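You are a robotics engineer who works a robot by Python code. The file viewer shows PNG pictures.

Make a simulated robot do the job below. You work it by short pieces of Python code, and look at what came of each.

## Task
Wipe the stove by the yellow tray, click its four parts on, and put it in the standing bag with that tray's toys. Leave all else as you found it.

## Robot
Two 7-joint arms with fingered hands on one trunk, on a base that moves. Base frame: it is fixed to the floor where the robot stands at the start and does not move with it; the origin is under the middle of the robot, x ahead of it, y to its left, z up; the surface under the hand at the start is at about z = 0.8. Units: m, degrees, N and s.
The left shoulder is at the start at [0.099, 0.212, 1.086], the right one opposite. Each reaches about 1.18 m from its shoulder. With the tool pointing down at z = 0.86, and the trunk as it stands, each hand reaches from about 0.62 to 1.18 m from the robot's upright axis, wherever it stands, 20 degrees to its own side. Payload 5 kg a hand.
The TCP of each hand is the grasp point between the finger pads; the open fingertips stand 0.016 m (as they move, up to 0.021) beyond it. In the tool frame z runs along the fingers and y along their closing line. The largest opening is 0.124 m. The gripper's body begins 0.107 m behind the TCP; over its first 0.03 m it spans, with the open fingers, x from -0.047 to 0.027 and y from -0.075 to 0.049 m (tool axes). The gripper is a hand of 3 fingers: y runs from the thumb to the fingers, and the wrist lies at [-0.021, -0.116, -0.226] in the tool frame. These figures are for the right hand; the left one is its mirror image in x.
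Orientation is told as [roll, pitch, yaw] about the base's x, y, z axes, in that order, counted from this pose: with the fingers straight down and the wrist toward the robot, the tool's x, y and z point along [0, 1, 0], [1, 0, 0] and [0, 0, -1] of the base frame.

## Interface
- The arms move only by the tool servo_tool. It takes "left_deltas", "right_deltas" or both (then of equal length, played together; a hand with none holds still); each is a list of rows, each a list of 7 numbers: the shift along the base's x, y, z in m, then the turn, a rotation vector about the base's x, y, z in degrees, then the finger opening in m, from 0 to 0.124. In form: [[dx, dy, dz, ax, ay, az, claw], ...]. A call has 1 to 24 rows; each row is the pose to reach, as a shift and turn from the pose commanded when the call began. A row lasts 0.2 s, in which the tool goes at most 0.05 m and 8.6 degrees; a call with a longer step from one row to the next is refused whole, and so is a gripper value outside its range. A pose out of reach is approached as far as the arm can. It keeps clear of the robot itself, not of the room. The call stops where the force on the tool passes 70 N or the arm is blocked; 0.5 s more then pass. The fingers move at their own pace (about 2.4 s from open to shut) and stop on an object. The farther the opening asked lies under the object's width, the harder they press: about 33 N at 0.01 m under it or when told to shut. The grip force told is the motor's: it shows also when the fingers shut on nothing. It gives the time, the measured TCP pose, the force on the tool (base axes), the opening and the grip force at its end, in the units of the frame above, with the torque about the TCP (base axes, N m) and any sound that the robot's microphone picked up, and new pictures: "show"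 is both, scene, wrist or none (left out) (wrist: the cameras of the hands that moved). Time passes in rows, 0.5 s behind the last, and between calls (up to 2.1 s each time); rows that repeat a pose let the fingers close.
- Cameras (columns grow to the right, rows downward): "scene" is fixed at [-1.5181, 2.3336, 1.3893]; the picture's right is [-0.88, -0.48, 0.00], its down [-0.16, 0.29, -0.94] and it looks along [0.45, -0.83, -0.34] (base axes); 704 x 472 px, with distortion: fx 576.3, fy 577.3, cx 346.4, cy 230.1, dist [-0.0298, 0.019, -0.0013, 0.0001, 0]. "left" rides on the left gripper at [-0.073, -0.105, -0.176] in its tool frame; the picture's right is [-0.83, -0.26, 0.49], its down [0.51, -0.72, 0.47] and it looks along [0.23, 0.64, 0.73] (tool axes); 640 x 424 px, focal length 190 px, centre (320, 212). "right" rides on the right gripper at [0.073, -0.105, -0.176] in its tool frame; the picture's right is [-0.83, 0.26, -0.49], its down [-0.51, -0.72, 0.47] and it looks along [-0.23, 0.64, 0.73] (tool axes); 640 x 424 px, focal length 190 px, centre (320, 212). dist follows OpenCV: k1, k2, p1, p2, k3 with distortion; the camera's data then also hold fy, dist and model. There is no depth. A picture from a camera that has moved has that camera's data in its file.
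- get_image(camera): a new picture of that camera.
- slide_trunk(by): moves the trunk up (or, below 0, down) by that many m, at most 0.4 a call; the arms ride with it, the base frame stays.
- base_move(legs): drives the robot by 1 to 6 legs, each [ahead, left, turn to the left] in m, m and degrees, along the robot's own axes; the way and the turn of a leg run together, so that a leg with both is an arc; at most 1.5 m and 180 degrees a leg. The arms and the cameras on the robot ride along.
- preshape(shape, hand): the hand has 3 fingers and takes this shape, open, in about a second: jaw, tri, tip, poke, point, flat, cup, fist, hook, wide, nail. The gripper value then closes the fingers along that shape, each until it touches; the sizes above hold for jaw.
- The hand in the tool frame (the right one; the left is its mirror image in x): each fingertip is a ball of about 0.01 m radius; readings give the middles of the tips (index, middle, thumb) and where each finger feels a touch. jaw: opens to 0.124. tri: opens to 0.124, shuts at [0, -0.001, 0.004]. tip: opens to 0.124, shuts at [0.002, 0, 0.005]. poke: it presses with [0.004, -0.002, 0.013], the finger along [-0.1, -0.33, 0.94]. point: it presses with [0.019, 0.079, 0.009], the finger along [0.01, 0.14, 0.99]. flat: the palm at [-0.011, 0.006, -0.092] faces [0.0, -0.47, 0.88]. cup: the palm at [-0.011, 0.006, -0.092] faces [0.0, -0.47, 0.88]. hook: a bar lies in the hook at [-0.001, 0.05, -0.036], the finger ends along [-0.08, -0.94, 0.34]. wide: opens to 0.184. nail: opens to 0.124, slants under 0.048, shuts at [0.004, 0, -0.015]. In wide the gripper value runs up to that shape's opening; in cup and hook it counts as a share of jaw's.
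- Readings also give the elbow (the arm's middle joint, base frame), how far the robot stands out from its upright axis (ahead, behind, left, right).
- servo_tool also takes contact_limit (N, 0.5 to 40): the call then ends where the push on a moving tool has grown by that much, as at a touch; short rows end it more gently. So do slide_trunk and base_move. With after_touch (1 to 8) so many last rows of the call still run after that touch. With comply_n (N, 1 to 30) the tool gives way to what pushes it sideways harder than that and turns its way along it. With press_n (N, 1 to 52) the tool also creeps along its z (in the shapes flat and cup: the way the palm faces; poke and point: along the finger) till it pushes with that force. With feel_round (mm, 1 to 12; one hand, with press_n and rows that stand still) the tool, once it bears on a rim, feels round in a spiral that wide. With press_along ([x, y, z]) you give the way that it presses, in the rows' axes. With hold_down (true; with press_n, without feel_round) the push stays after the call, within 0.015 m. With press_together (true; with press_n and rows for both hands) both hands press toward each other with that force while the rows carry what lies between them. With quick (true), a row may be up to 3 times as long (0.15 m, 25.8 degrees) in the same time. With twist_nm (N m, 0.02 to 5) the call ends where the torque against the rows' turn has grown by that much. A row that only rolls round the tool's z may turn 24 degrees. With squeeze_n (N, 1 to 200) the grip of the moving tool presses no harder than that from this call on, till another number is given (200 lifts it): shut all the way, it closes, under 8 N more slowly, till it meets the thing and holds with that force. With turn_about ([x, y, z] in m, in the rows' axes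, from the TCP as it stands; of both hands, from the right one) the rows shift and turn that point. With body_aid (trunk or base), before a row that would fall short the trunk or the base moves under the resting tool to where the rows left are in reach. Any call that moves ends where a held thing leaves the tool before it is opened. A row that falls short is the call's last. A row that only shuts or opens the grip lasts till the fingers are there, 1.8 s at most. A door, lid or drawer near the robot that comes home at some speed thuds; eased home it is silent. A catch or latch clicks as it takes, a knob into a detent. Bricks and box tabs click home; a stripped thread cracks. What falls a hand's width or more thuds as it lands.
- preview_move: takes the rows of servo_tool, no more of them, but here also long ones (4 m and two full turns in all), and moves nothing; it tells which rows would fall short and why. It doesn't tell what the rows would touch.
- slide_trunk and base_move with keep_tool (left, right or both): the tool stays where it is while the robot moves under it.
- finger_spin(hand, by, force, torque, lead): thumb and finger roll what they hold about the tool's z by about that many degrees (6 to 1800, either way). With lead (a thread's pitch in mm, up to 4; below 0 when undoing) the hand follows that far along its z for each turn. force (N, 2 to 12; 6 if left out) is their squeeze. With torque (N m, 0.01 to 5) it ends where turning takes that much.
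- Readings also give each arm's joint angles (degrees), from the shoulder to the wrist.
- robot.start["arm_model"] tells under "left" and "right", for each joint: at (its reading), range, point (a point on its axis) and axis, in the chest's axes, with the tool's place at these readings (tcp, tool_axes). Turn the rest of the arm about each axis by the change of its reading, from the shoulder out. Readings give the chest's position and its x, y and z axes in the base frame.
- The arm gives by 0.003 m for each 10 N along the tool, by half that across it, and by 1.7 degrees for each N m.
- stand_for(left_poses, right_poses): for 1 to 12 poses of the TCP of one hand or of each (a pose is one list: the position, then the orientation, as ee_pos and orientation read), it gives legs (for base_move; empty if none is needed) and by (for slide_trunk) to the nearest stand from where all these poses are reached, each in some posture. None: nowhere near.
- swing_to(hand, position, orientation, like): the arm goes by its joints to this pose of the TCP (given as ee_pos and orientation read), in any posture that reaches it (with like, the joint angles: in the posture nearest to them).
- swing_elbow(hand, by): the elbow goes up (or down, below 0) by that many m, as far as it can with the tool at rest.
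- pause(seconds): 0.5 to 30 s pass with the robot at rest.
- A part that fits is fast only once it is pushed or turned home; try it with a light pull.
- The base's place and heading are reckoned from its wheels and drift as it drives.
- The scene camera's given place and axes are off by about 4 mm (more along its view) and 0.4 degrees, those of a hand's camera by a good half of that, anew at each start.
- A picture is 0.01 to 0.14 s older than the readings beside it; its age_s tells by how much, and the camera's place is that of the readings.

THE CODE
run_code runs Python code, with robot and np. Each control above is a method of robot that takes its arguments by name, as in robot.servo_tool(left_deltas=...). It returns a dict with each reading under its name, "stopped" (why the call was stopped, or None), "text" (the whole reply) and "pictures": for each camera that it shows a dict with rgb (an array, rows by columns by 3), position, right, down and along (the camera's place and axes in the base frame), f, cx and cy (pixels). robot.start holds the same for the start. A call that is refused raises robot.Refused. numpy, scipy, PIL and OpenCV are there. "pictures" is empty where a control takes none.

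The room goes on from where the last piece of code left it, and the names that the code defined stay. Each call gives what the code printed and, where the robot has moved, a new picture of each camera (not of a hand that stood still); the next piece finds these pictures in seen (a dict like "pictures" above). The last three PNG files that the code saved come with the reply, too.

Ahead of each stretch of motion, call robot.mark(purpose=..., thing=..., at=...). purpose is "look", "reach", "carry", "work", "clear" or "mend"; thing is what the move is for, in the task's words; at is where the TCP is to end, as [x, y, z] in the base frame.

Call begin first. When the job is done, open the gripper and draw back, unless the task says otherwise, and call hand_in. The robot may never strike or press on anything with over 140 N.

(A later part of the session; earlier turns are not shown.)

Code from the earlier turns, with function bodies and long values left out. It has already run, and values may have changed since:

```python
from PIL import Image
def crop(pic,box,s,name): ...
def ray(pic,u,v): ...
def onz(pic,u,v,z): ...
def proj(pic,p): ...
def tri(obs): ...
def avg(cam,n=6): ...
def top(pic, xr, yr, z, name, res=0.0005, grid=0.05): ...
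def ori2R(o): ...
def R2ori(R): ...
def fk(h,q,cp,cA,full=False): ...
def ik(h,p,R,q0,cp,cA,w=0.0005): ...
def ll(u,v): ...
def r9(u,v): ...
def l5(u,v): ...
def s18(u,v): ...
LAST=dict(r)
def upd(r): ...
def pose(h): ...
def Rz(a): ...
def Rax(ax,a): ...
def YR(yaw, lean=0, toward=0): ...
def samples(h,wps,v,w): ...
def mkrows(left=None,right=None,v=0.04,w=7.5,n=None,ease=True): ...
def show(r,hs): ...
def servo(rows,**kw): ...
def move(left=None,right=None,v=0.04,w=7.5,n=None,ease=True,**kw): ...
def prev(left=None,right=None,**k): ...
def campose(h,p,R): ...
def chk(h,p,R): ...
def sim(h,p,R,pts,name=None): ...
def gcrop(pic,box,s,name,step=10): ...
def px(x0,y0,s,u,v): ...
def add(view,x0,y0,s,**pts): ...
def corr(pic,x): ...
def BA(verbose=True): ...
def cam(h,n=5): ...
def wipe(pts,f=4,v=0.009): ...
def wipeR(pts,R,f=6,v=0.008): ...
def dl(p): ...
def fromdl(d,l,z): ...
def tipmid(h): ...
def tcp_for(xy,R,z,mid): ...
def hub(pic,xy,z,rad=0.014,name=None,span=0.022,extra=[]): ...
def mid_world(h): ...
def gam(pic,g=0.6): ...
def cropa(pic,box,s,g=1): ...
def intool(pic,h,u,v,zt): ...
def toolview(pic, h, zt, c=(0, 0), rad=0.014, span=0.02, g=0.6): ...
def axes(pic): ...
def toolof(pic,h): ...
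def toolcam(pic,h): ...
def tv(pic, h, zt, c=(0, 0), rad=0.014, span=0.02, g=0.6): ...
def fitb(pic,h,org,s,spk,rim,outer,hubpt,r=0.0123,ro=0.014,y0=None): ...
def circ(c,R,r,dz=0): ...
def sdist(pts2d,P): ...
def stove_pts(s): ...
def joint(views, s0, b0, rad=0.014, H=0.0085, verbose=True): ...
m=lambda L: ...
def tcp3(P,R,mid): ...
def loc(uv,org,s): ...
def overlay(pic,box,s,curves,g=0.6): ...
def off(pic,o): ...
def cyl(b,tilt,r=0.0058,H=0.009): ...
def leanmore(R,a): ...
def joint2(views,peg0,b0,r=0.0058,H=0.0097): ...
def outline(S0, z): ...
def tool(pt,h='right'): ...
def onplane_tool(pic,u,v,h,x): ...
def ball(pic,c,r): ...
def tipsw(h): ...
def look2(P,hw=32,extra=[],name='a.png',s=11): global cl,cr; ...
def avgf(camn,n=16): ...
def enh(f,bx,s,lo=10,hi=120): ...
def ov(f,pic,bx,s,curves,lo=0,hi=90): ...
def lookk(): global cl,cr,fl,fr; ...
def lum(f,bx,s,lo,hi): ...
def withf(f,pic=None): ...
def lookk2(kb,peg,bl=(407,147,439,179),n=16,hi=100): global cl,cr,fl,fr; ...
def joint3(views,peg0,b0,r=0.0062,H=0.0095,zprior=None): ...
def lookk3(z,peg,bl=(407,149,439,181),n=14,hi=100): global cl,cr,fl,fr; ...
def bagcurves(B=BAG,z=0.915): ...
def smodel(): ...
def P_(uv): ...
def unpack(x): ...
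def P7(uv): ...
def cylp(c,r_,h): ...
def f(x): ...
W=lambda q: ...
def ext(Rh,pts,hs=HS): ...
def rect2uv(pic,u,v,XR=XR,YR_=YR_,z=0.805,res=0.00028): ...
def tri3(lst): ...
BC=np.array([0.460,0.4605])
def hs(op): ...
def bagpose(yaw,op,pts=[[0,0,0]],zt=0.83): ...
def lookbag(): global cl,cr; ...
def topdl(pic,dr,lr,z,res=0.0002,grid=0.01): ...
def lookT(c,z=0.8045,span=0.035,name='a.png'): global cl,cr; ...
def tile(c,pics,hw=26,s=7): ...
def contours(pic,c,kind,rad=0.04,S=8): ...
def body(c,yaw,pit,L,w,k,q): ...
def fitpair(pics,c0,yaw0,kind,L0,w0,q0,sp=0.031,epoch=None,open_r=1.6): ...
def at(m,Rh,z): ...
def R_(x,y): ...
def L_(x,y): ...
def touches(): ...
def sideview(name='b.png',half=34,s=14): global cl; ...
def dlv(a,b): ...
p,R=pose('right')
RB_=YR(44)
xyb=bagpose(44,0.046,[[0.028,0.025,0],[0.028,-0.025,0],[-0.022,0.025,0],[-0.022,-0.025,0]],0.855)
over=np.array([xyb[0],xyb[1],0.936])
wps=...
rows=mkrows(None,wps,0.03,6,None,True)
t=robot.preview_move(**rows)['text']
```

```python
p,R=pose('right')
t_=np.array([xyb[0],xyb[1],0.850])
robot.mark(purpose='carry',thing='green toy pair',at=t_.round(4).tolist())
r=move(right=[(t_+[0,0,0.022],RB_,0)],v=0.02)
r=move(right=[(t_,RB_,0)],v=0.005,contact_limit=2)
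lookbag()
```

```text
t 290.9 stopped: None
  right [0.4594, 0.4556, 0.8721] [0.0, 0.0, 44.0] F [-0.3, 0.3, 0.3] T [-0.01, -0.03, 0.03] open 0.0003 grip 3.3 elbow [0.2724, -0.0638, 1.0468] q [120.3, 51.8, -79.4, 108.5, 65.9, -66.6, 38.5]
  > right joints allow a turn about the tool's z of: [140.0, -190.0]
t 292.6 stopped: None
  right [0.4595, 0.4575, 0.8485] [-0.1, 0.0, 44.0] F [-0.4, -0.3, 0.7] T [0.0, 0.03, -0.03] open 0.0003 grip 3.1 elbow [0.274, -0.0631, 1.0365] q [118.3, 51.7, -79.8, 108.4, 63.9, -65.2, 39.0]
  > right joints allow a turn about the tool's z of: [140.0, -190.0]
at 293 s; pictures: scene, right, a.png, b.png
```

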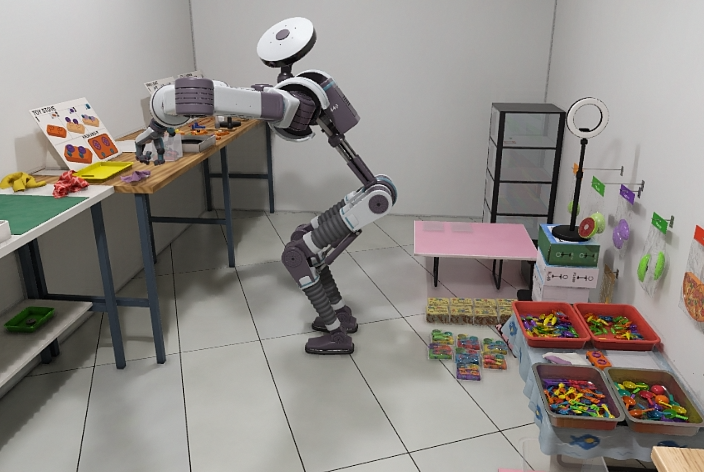

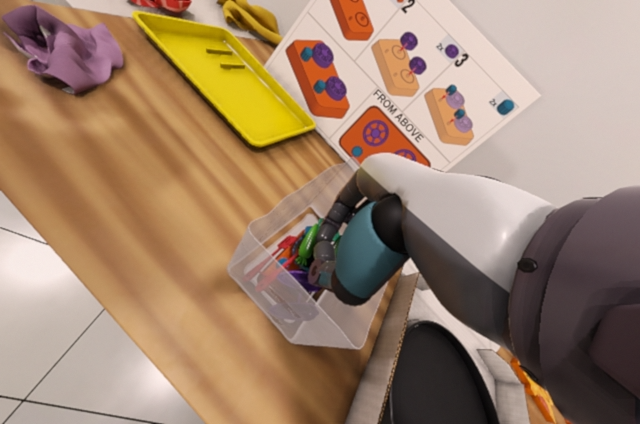

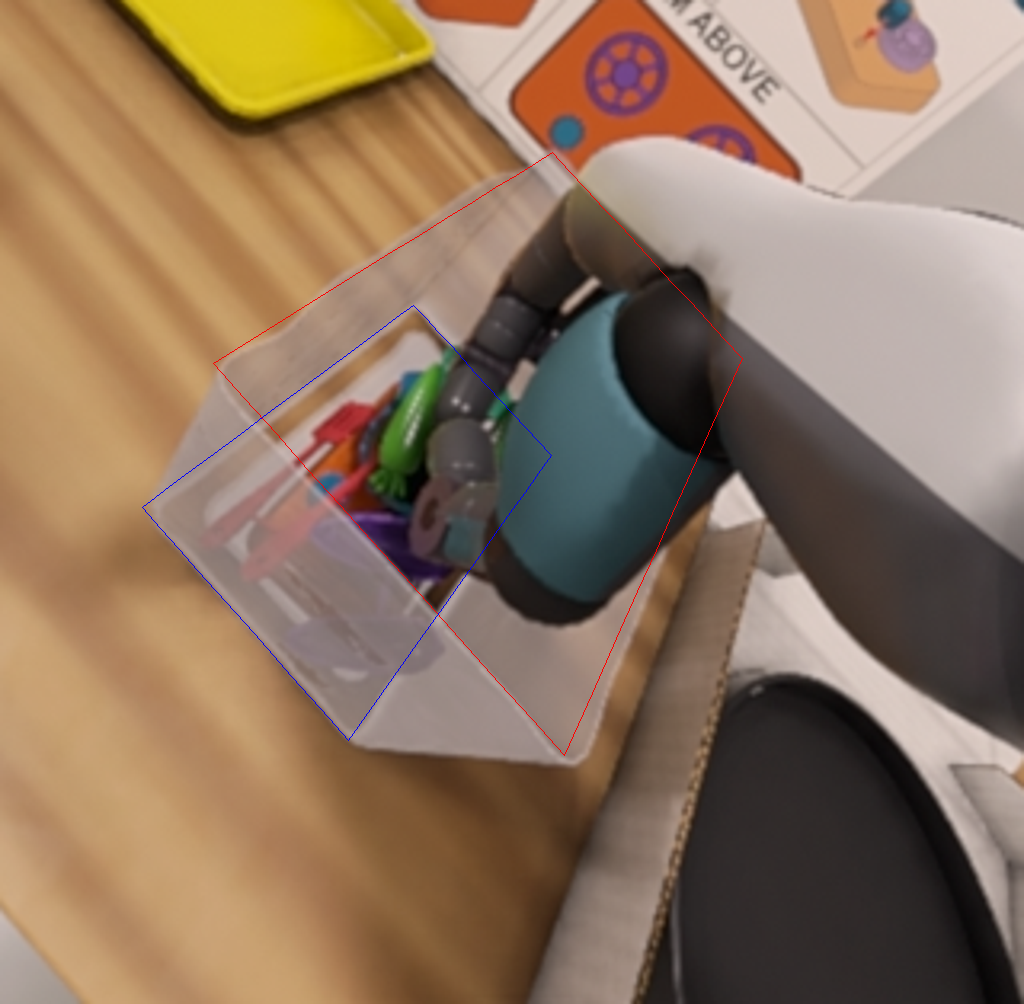

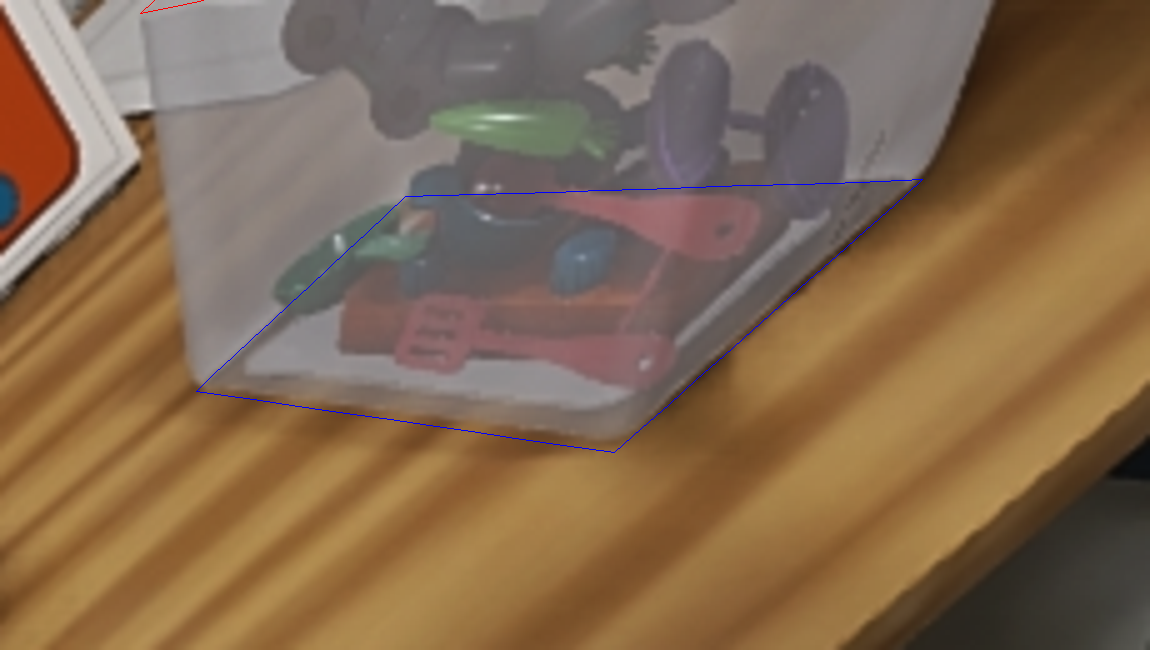

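```python
p,R=pose('right')
robot.mark(purpose='clear',thing='green toy pair',at=(p+[0,0,0.006]).round(4).tolist())
r=servo({'right_deltas':[[0,0,z,0,0,0,0.044] for z in (0,0.001,0.002,0.004,0.006)]})
print(LAST['right_fingertips'])
lookbag()
```

```text
t 294.5 stopped: None
  right [0.4606, 0.4585, 0.8551] [-0.1, 0.0, 44.0] F [-0.7, -0.3, 0.1] T [0.0, 0.02, -0.01] open 0.0432 grip 0.0 elbow [0.2687, -0.0645, 1.0401] q [118.7, 51.5, -79.4, 108.2, 64.4, -65.7, 38.7]
  > right joints allow a turn about the tool's z of: [140.0, -190.0]
[[0.003, 0.0323, -0.0146], [-0.0132, -0.0037, -0.0572], [0.0028, -0.033, -0.0156]]
at 295 s; pictures: scene, right, a.png, b.png
```

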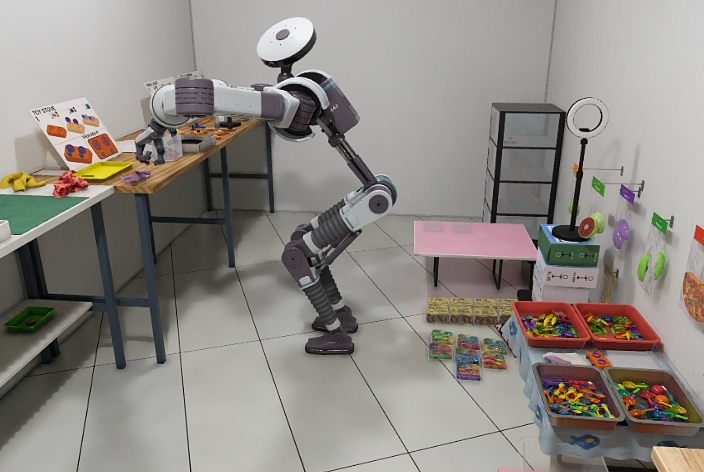

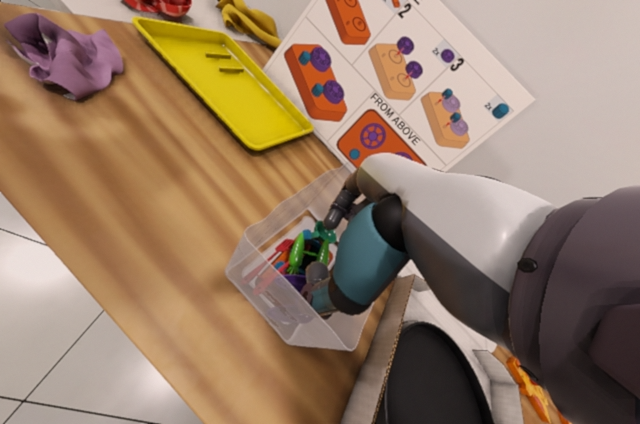

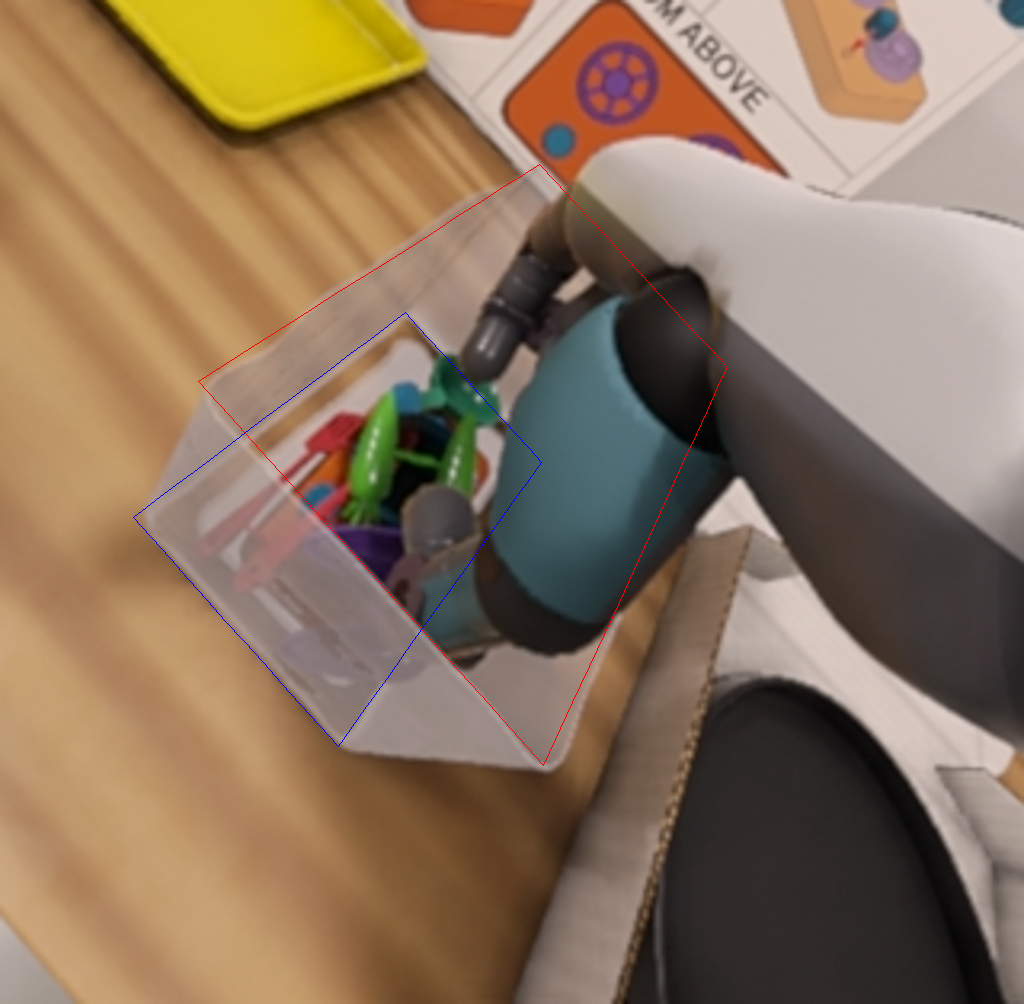

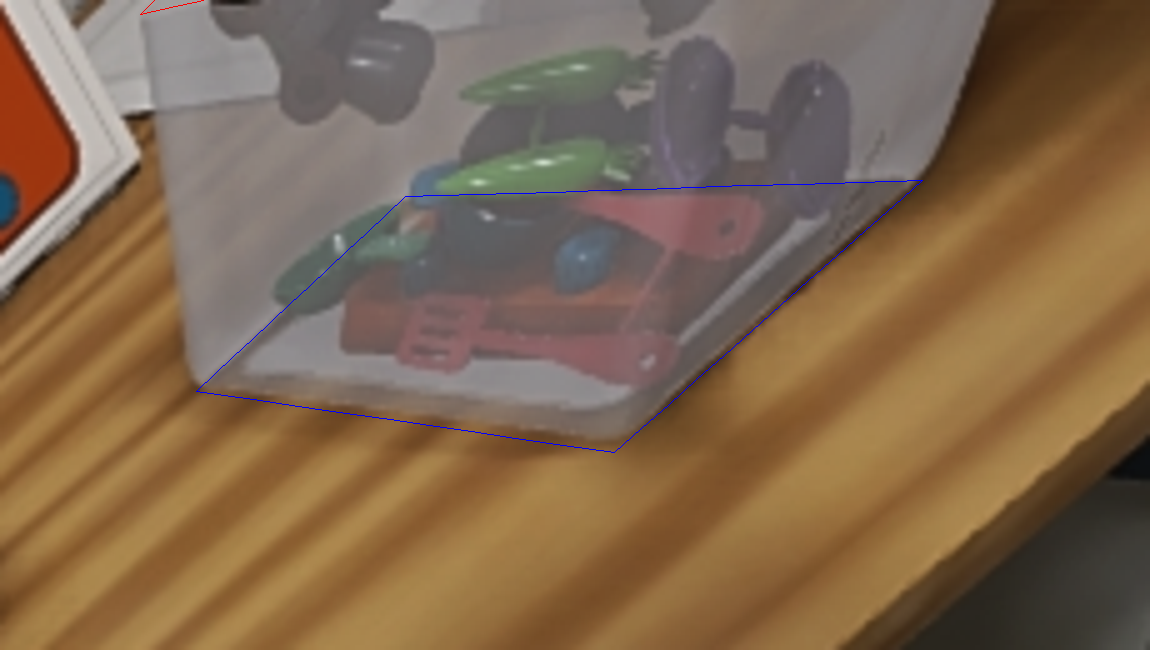

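```python
clF=cam('left',24);Image.fromarray(overlay(clF,(400,0,570,100),9,[],1.3)).save('c.png')
p,R=pose('right');pl,Rl=pose('left')
e_=np.array([0.435,0.44,1.02]);el=pl+[-0.005,-0.005,0.07]
robot.mark(purpose='clear',thing='bag',at=e_.round(4).tolist())
zs=[0.008,0.024,0.046,0.072,0.098,0.122,0.142,0.156,0.164,0.166]
fr_=[0,0,0,0,0.1,0.3,0.55,0.8,0.95,1]
op=[0.044,0.044,0.044,0.044,0.06,0.1,0.1,0.1,0.1,0.1]
rr=[[f*(e_[0]-p[0]),f*(e_[1]-p[1]),z,0,0,0,o] for z,f,o in zip(zs,fr_,op)]
ll=[list((el-pl)*z/zs[-1])+[0,0,0,(0.024 if i<3 else 0.1)] for i,z in enumerate(zs)]
t=robot.preview_move(left_deltas=ll,right_deltas=rr)['text'];print(t)
if t.startswith('every row'):
    r=servo({'left_deltas':ll,'right_deltas':rr})
    cr=cam('right',24)
    u,v=proj(cr,np.r_[BC[:2],0.83]).round().astype(int)
    Image.fromarray(overlay(cr,(u-65,v-65,u+65,v+65),9,[],0.8)).save('a.png')
    Image.fromarray(np.asarray(cr['rgb'])).resize((1600,1060),Image.LANCZOS).save('b.png')
```

```text
every row is in reach
left fingertips at the last pose, as now bent (base frame): [[0.232, 0.751, 0.94], [0.203, 0.765, 0.982], [0.186, 0.746, 0.942]]
right fingertips at the last pose, as now bent (base frame): [[0.456, 0.464, 1.035], [0.441, 0.427, 1.078], [0.409, 0.419, 1.037]]
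t 296.9 stopped: None
  left [0.2081, 0.7526, 0.9244] [-0.1, 0.0, 8.2] F [0.2, -0.5, -0.3] T [-0.02, -0.02, 0.01] open 0.0979 grip 0.0 elbow [-0.2809, 0.9903, 1.201] q [-21.0, 117.8, 61.6, 126.2, 72.4, -58.0, 55.5]
  right [0.4344, 0.4403, 1.0195] [-0.1, 0.0, 44.0] F [0.2, -0.1, -0.9] T [0.0, -0.04, -0.03] open 0.1004 grip 0.1 elbow [0.2721, -0.0651, 1.1093] q [129.8, 52.1, -73.5, 109.4, 76.4, -77.5, 36.8]
  > left joints allow a turn about the tool's z of: [210.0, -120.0]
  > right joints allow a turn about the tool's z of: [160.0, -190.0]
at 297 s; pictures: scene, right, left, c.png, a.png, b.png
```

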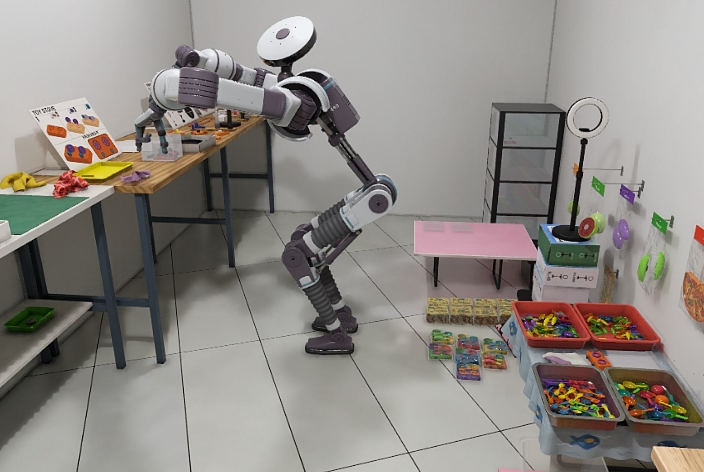

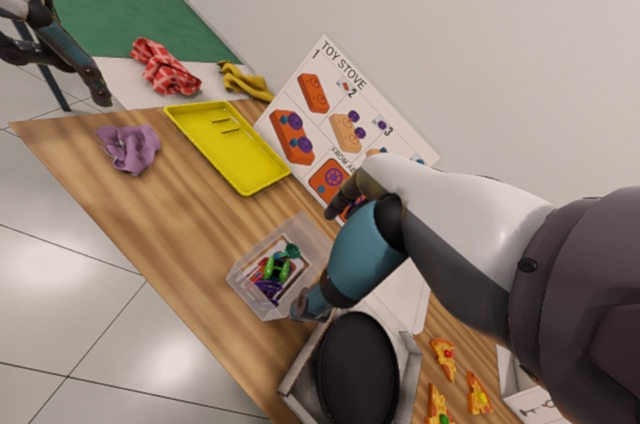

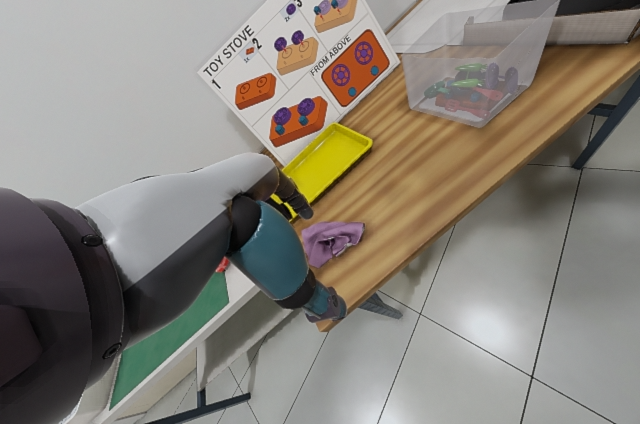

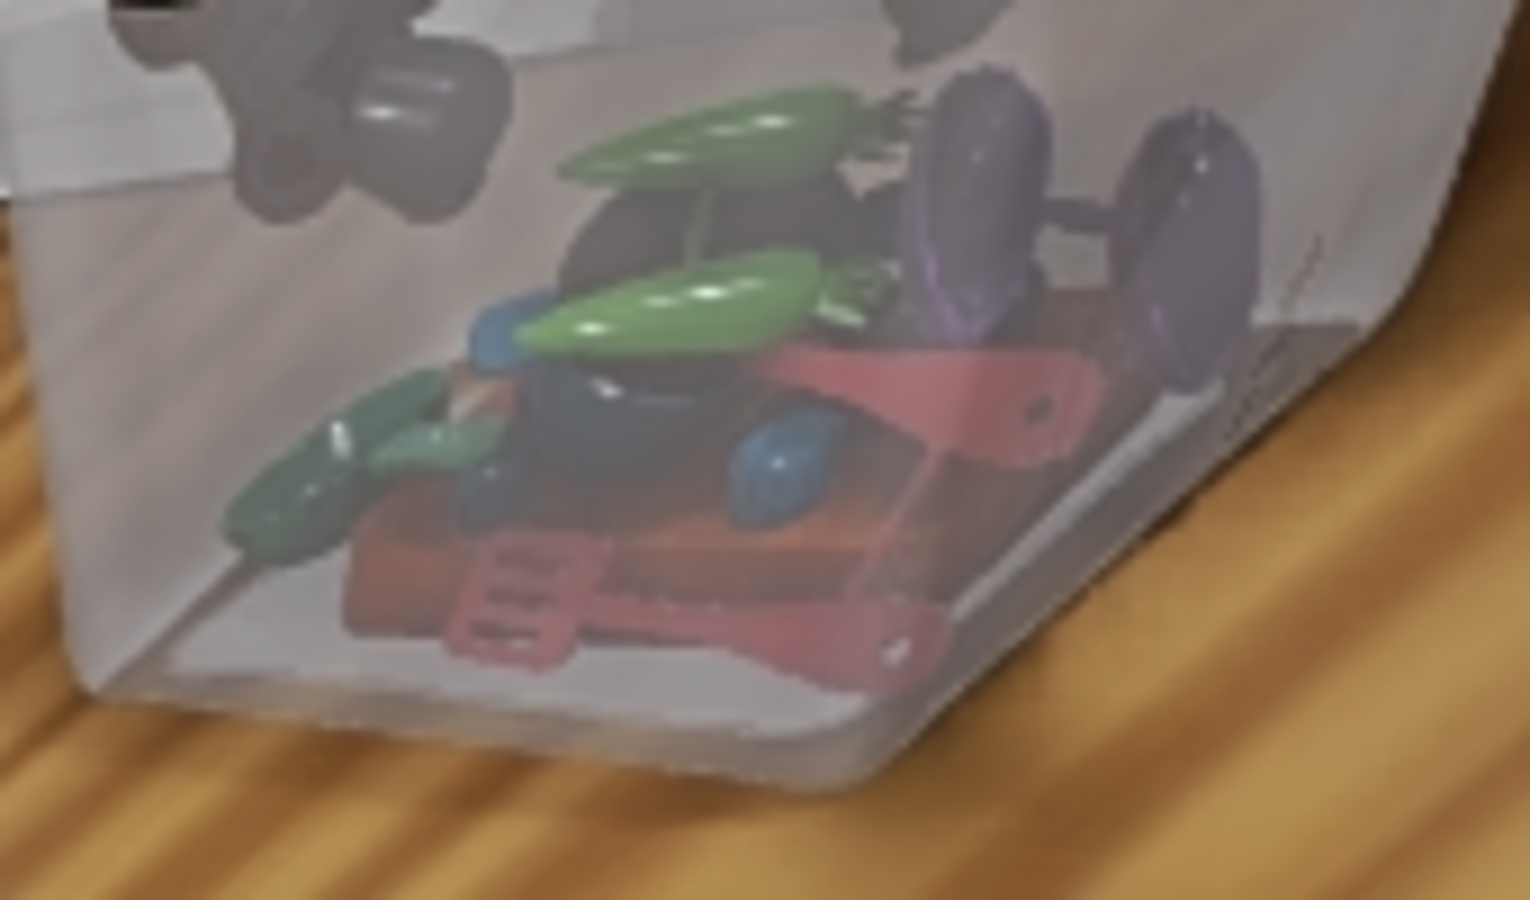

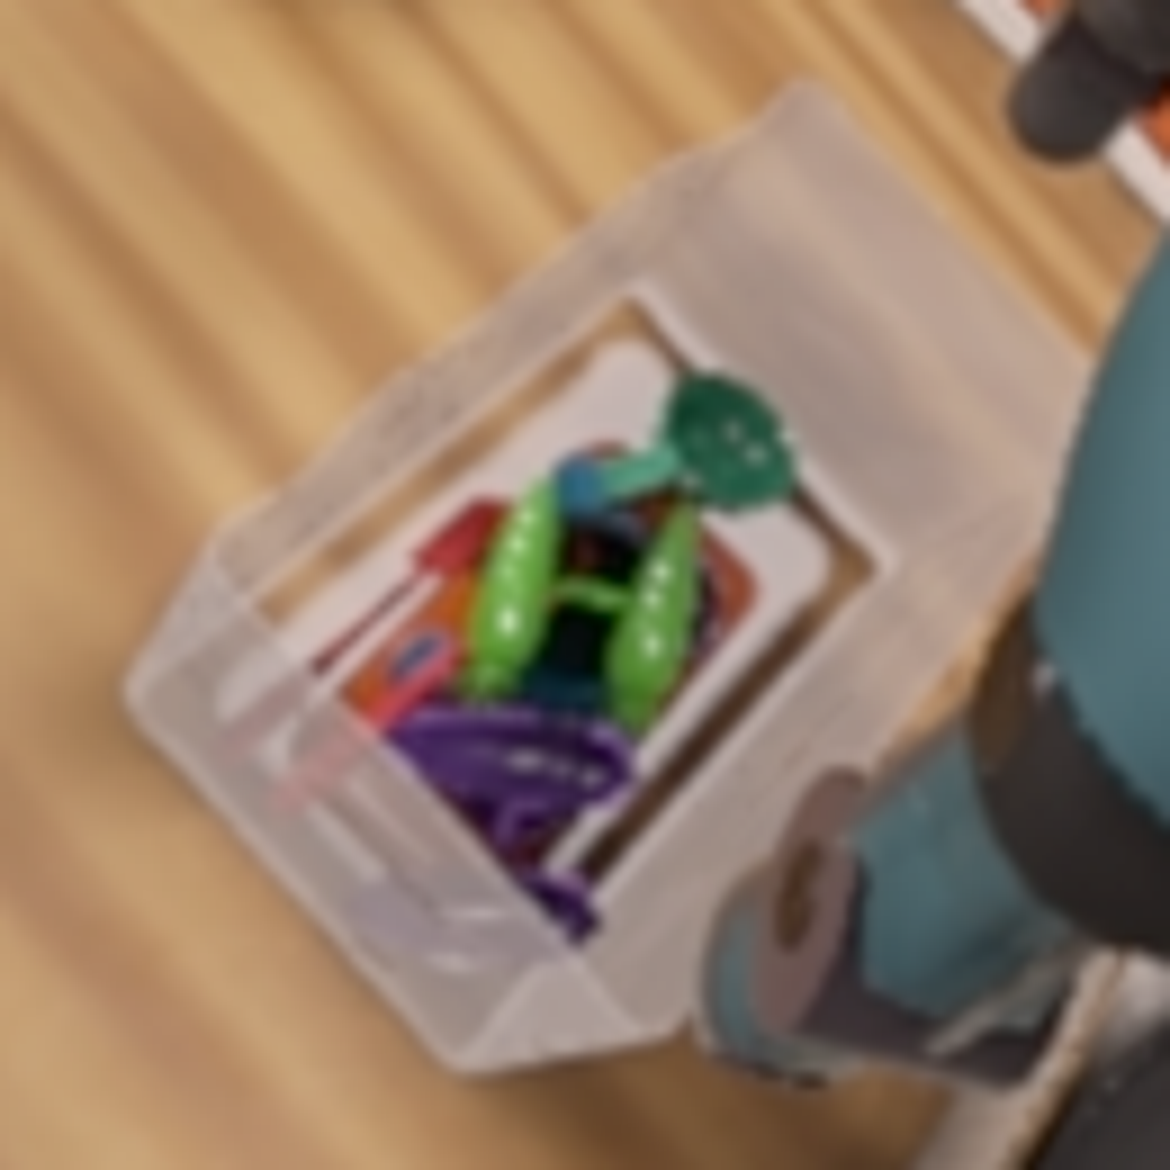

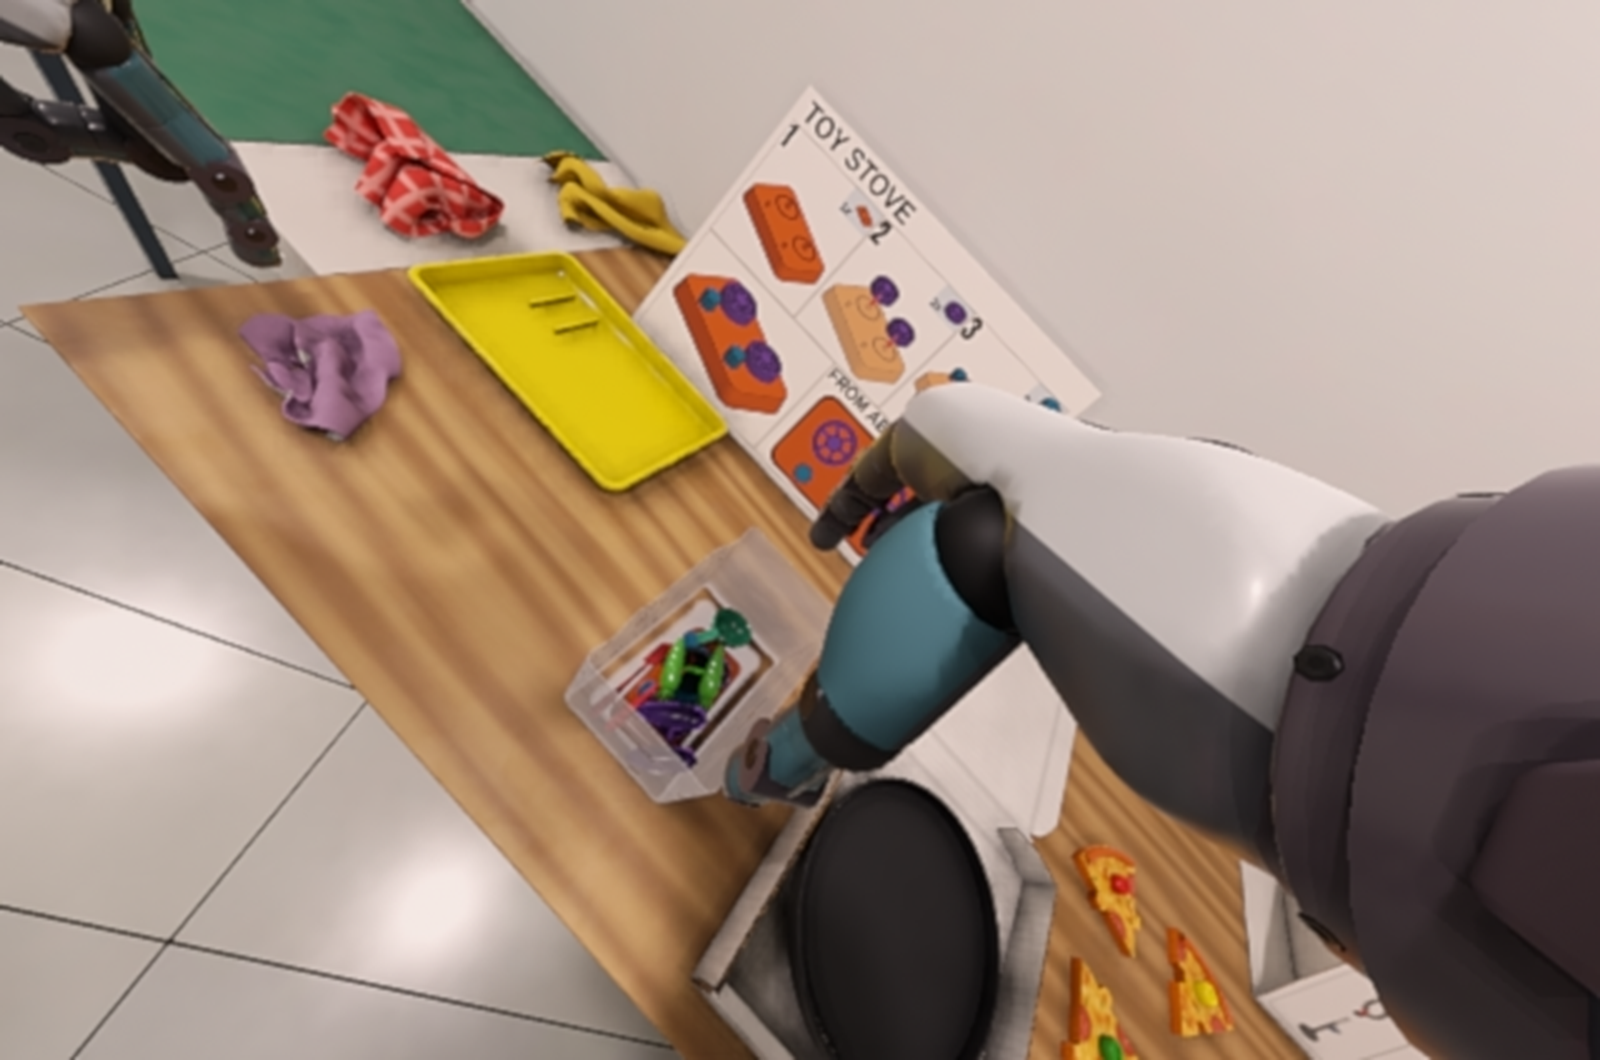

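```python
cl=cam('left',24);Image.fromarray(overlay(cl,(400,30,550,135),10,[],1.2)).save('a.png')
S=avg('scene',10);S00=robot.start['pictures']['scene']
Image.fromarray(np.vstack([cropa(S00,(0,90,280,215),5,0.8),cropa(S,(0,90,280,215),5,0.8)])).save('b.png')
Image.fromarray(np.hstack([np.asarray(S00['rgb']).astype(np.uint8),S['rgb']])).save('c.png')
```

```text
at 297 s; pictures: a.png, b.png, c.png
```

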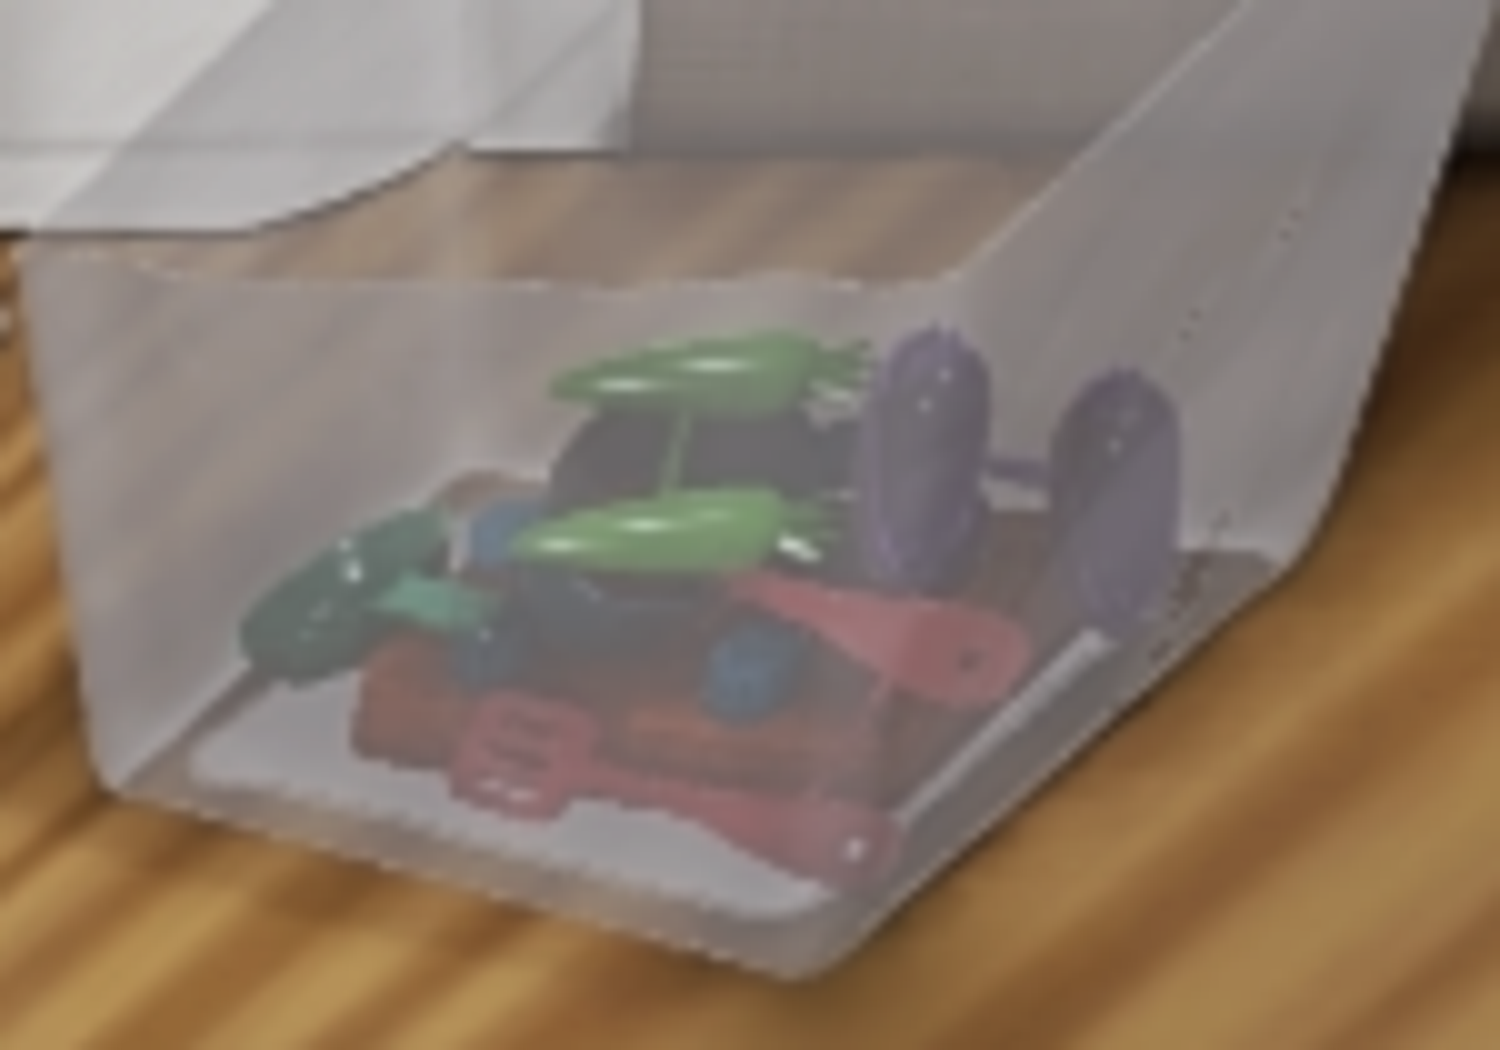

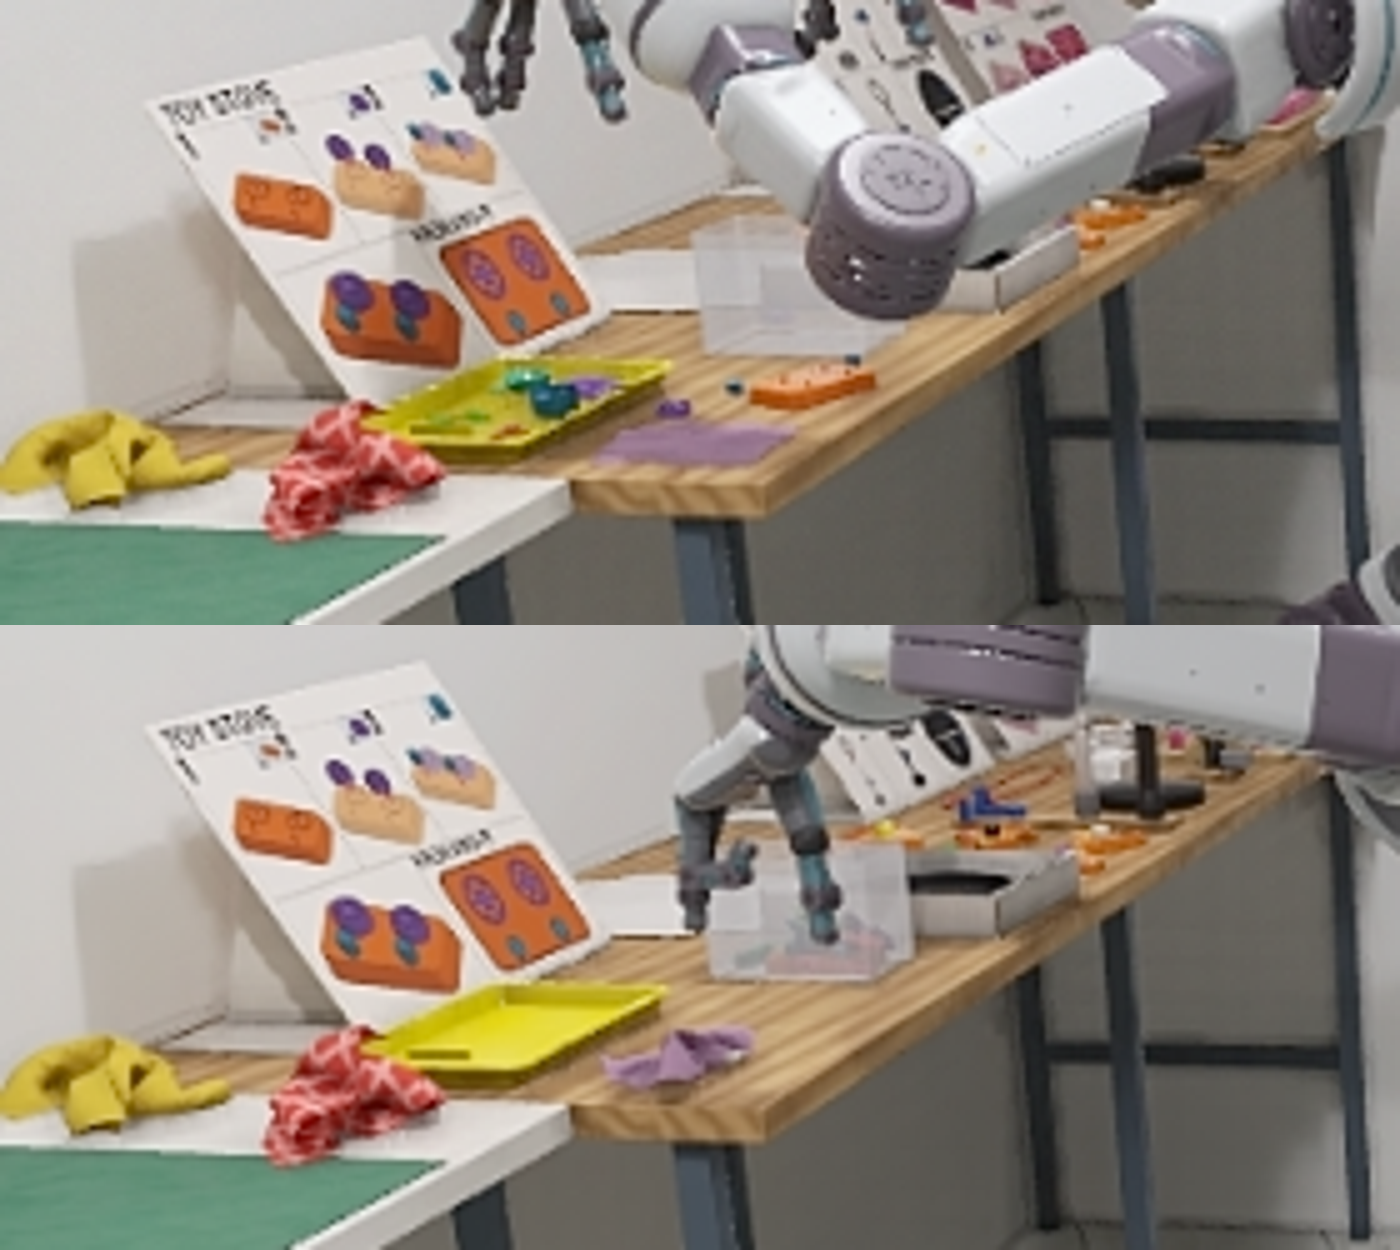

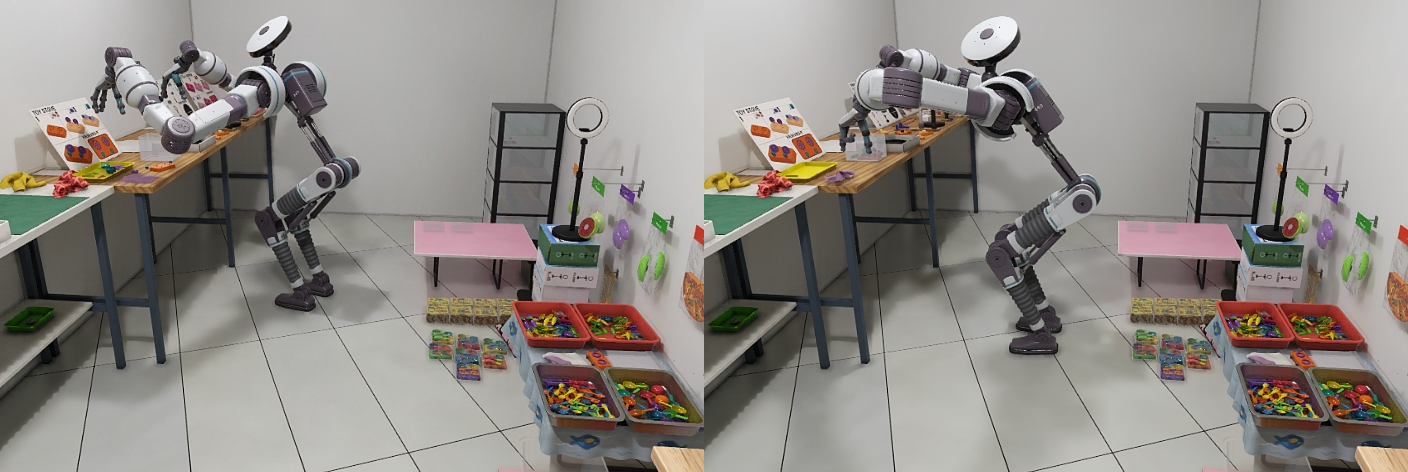

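Request:
hand_in()

```text
Handed in.
```

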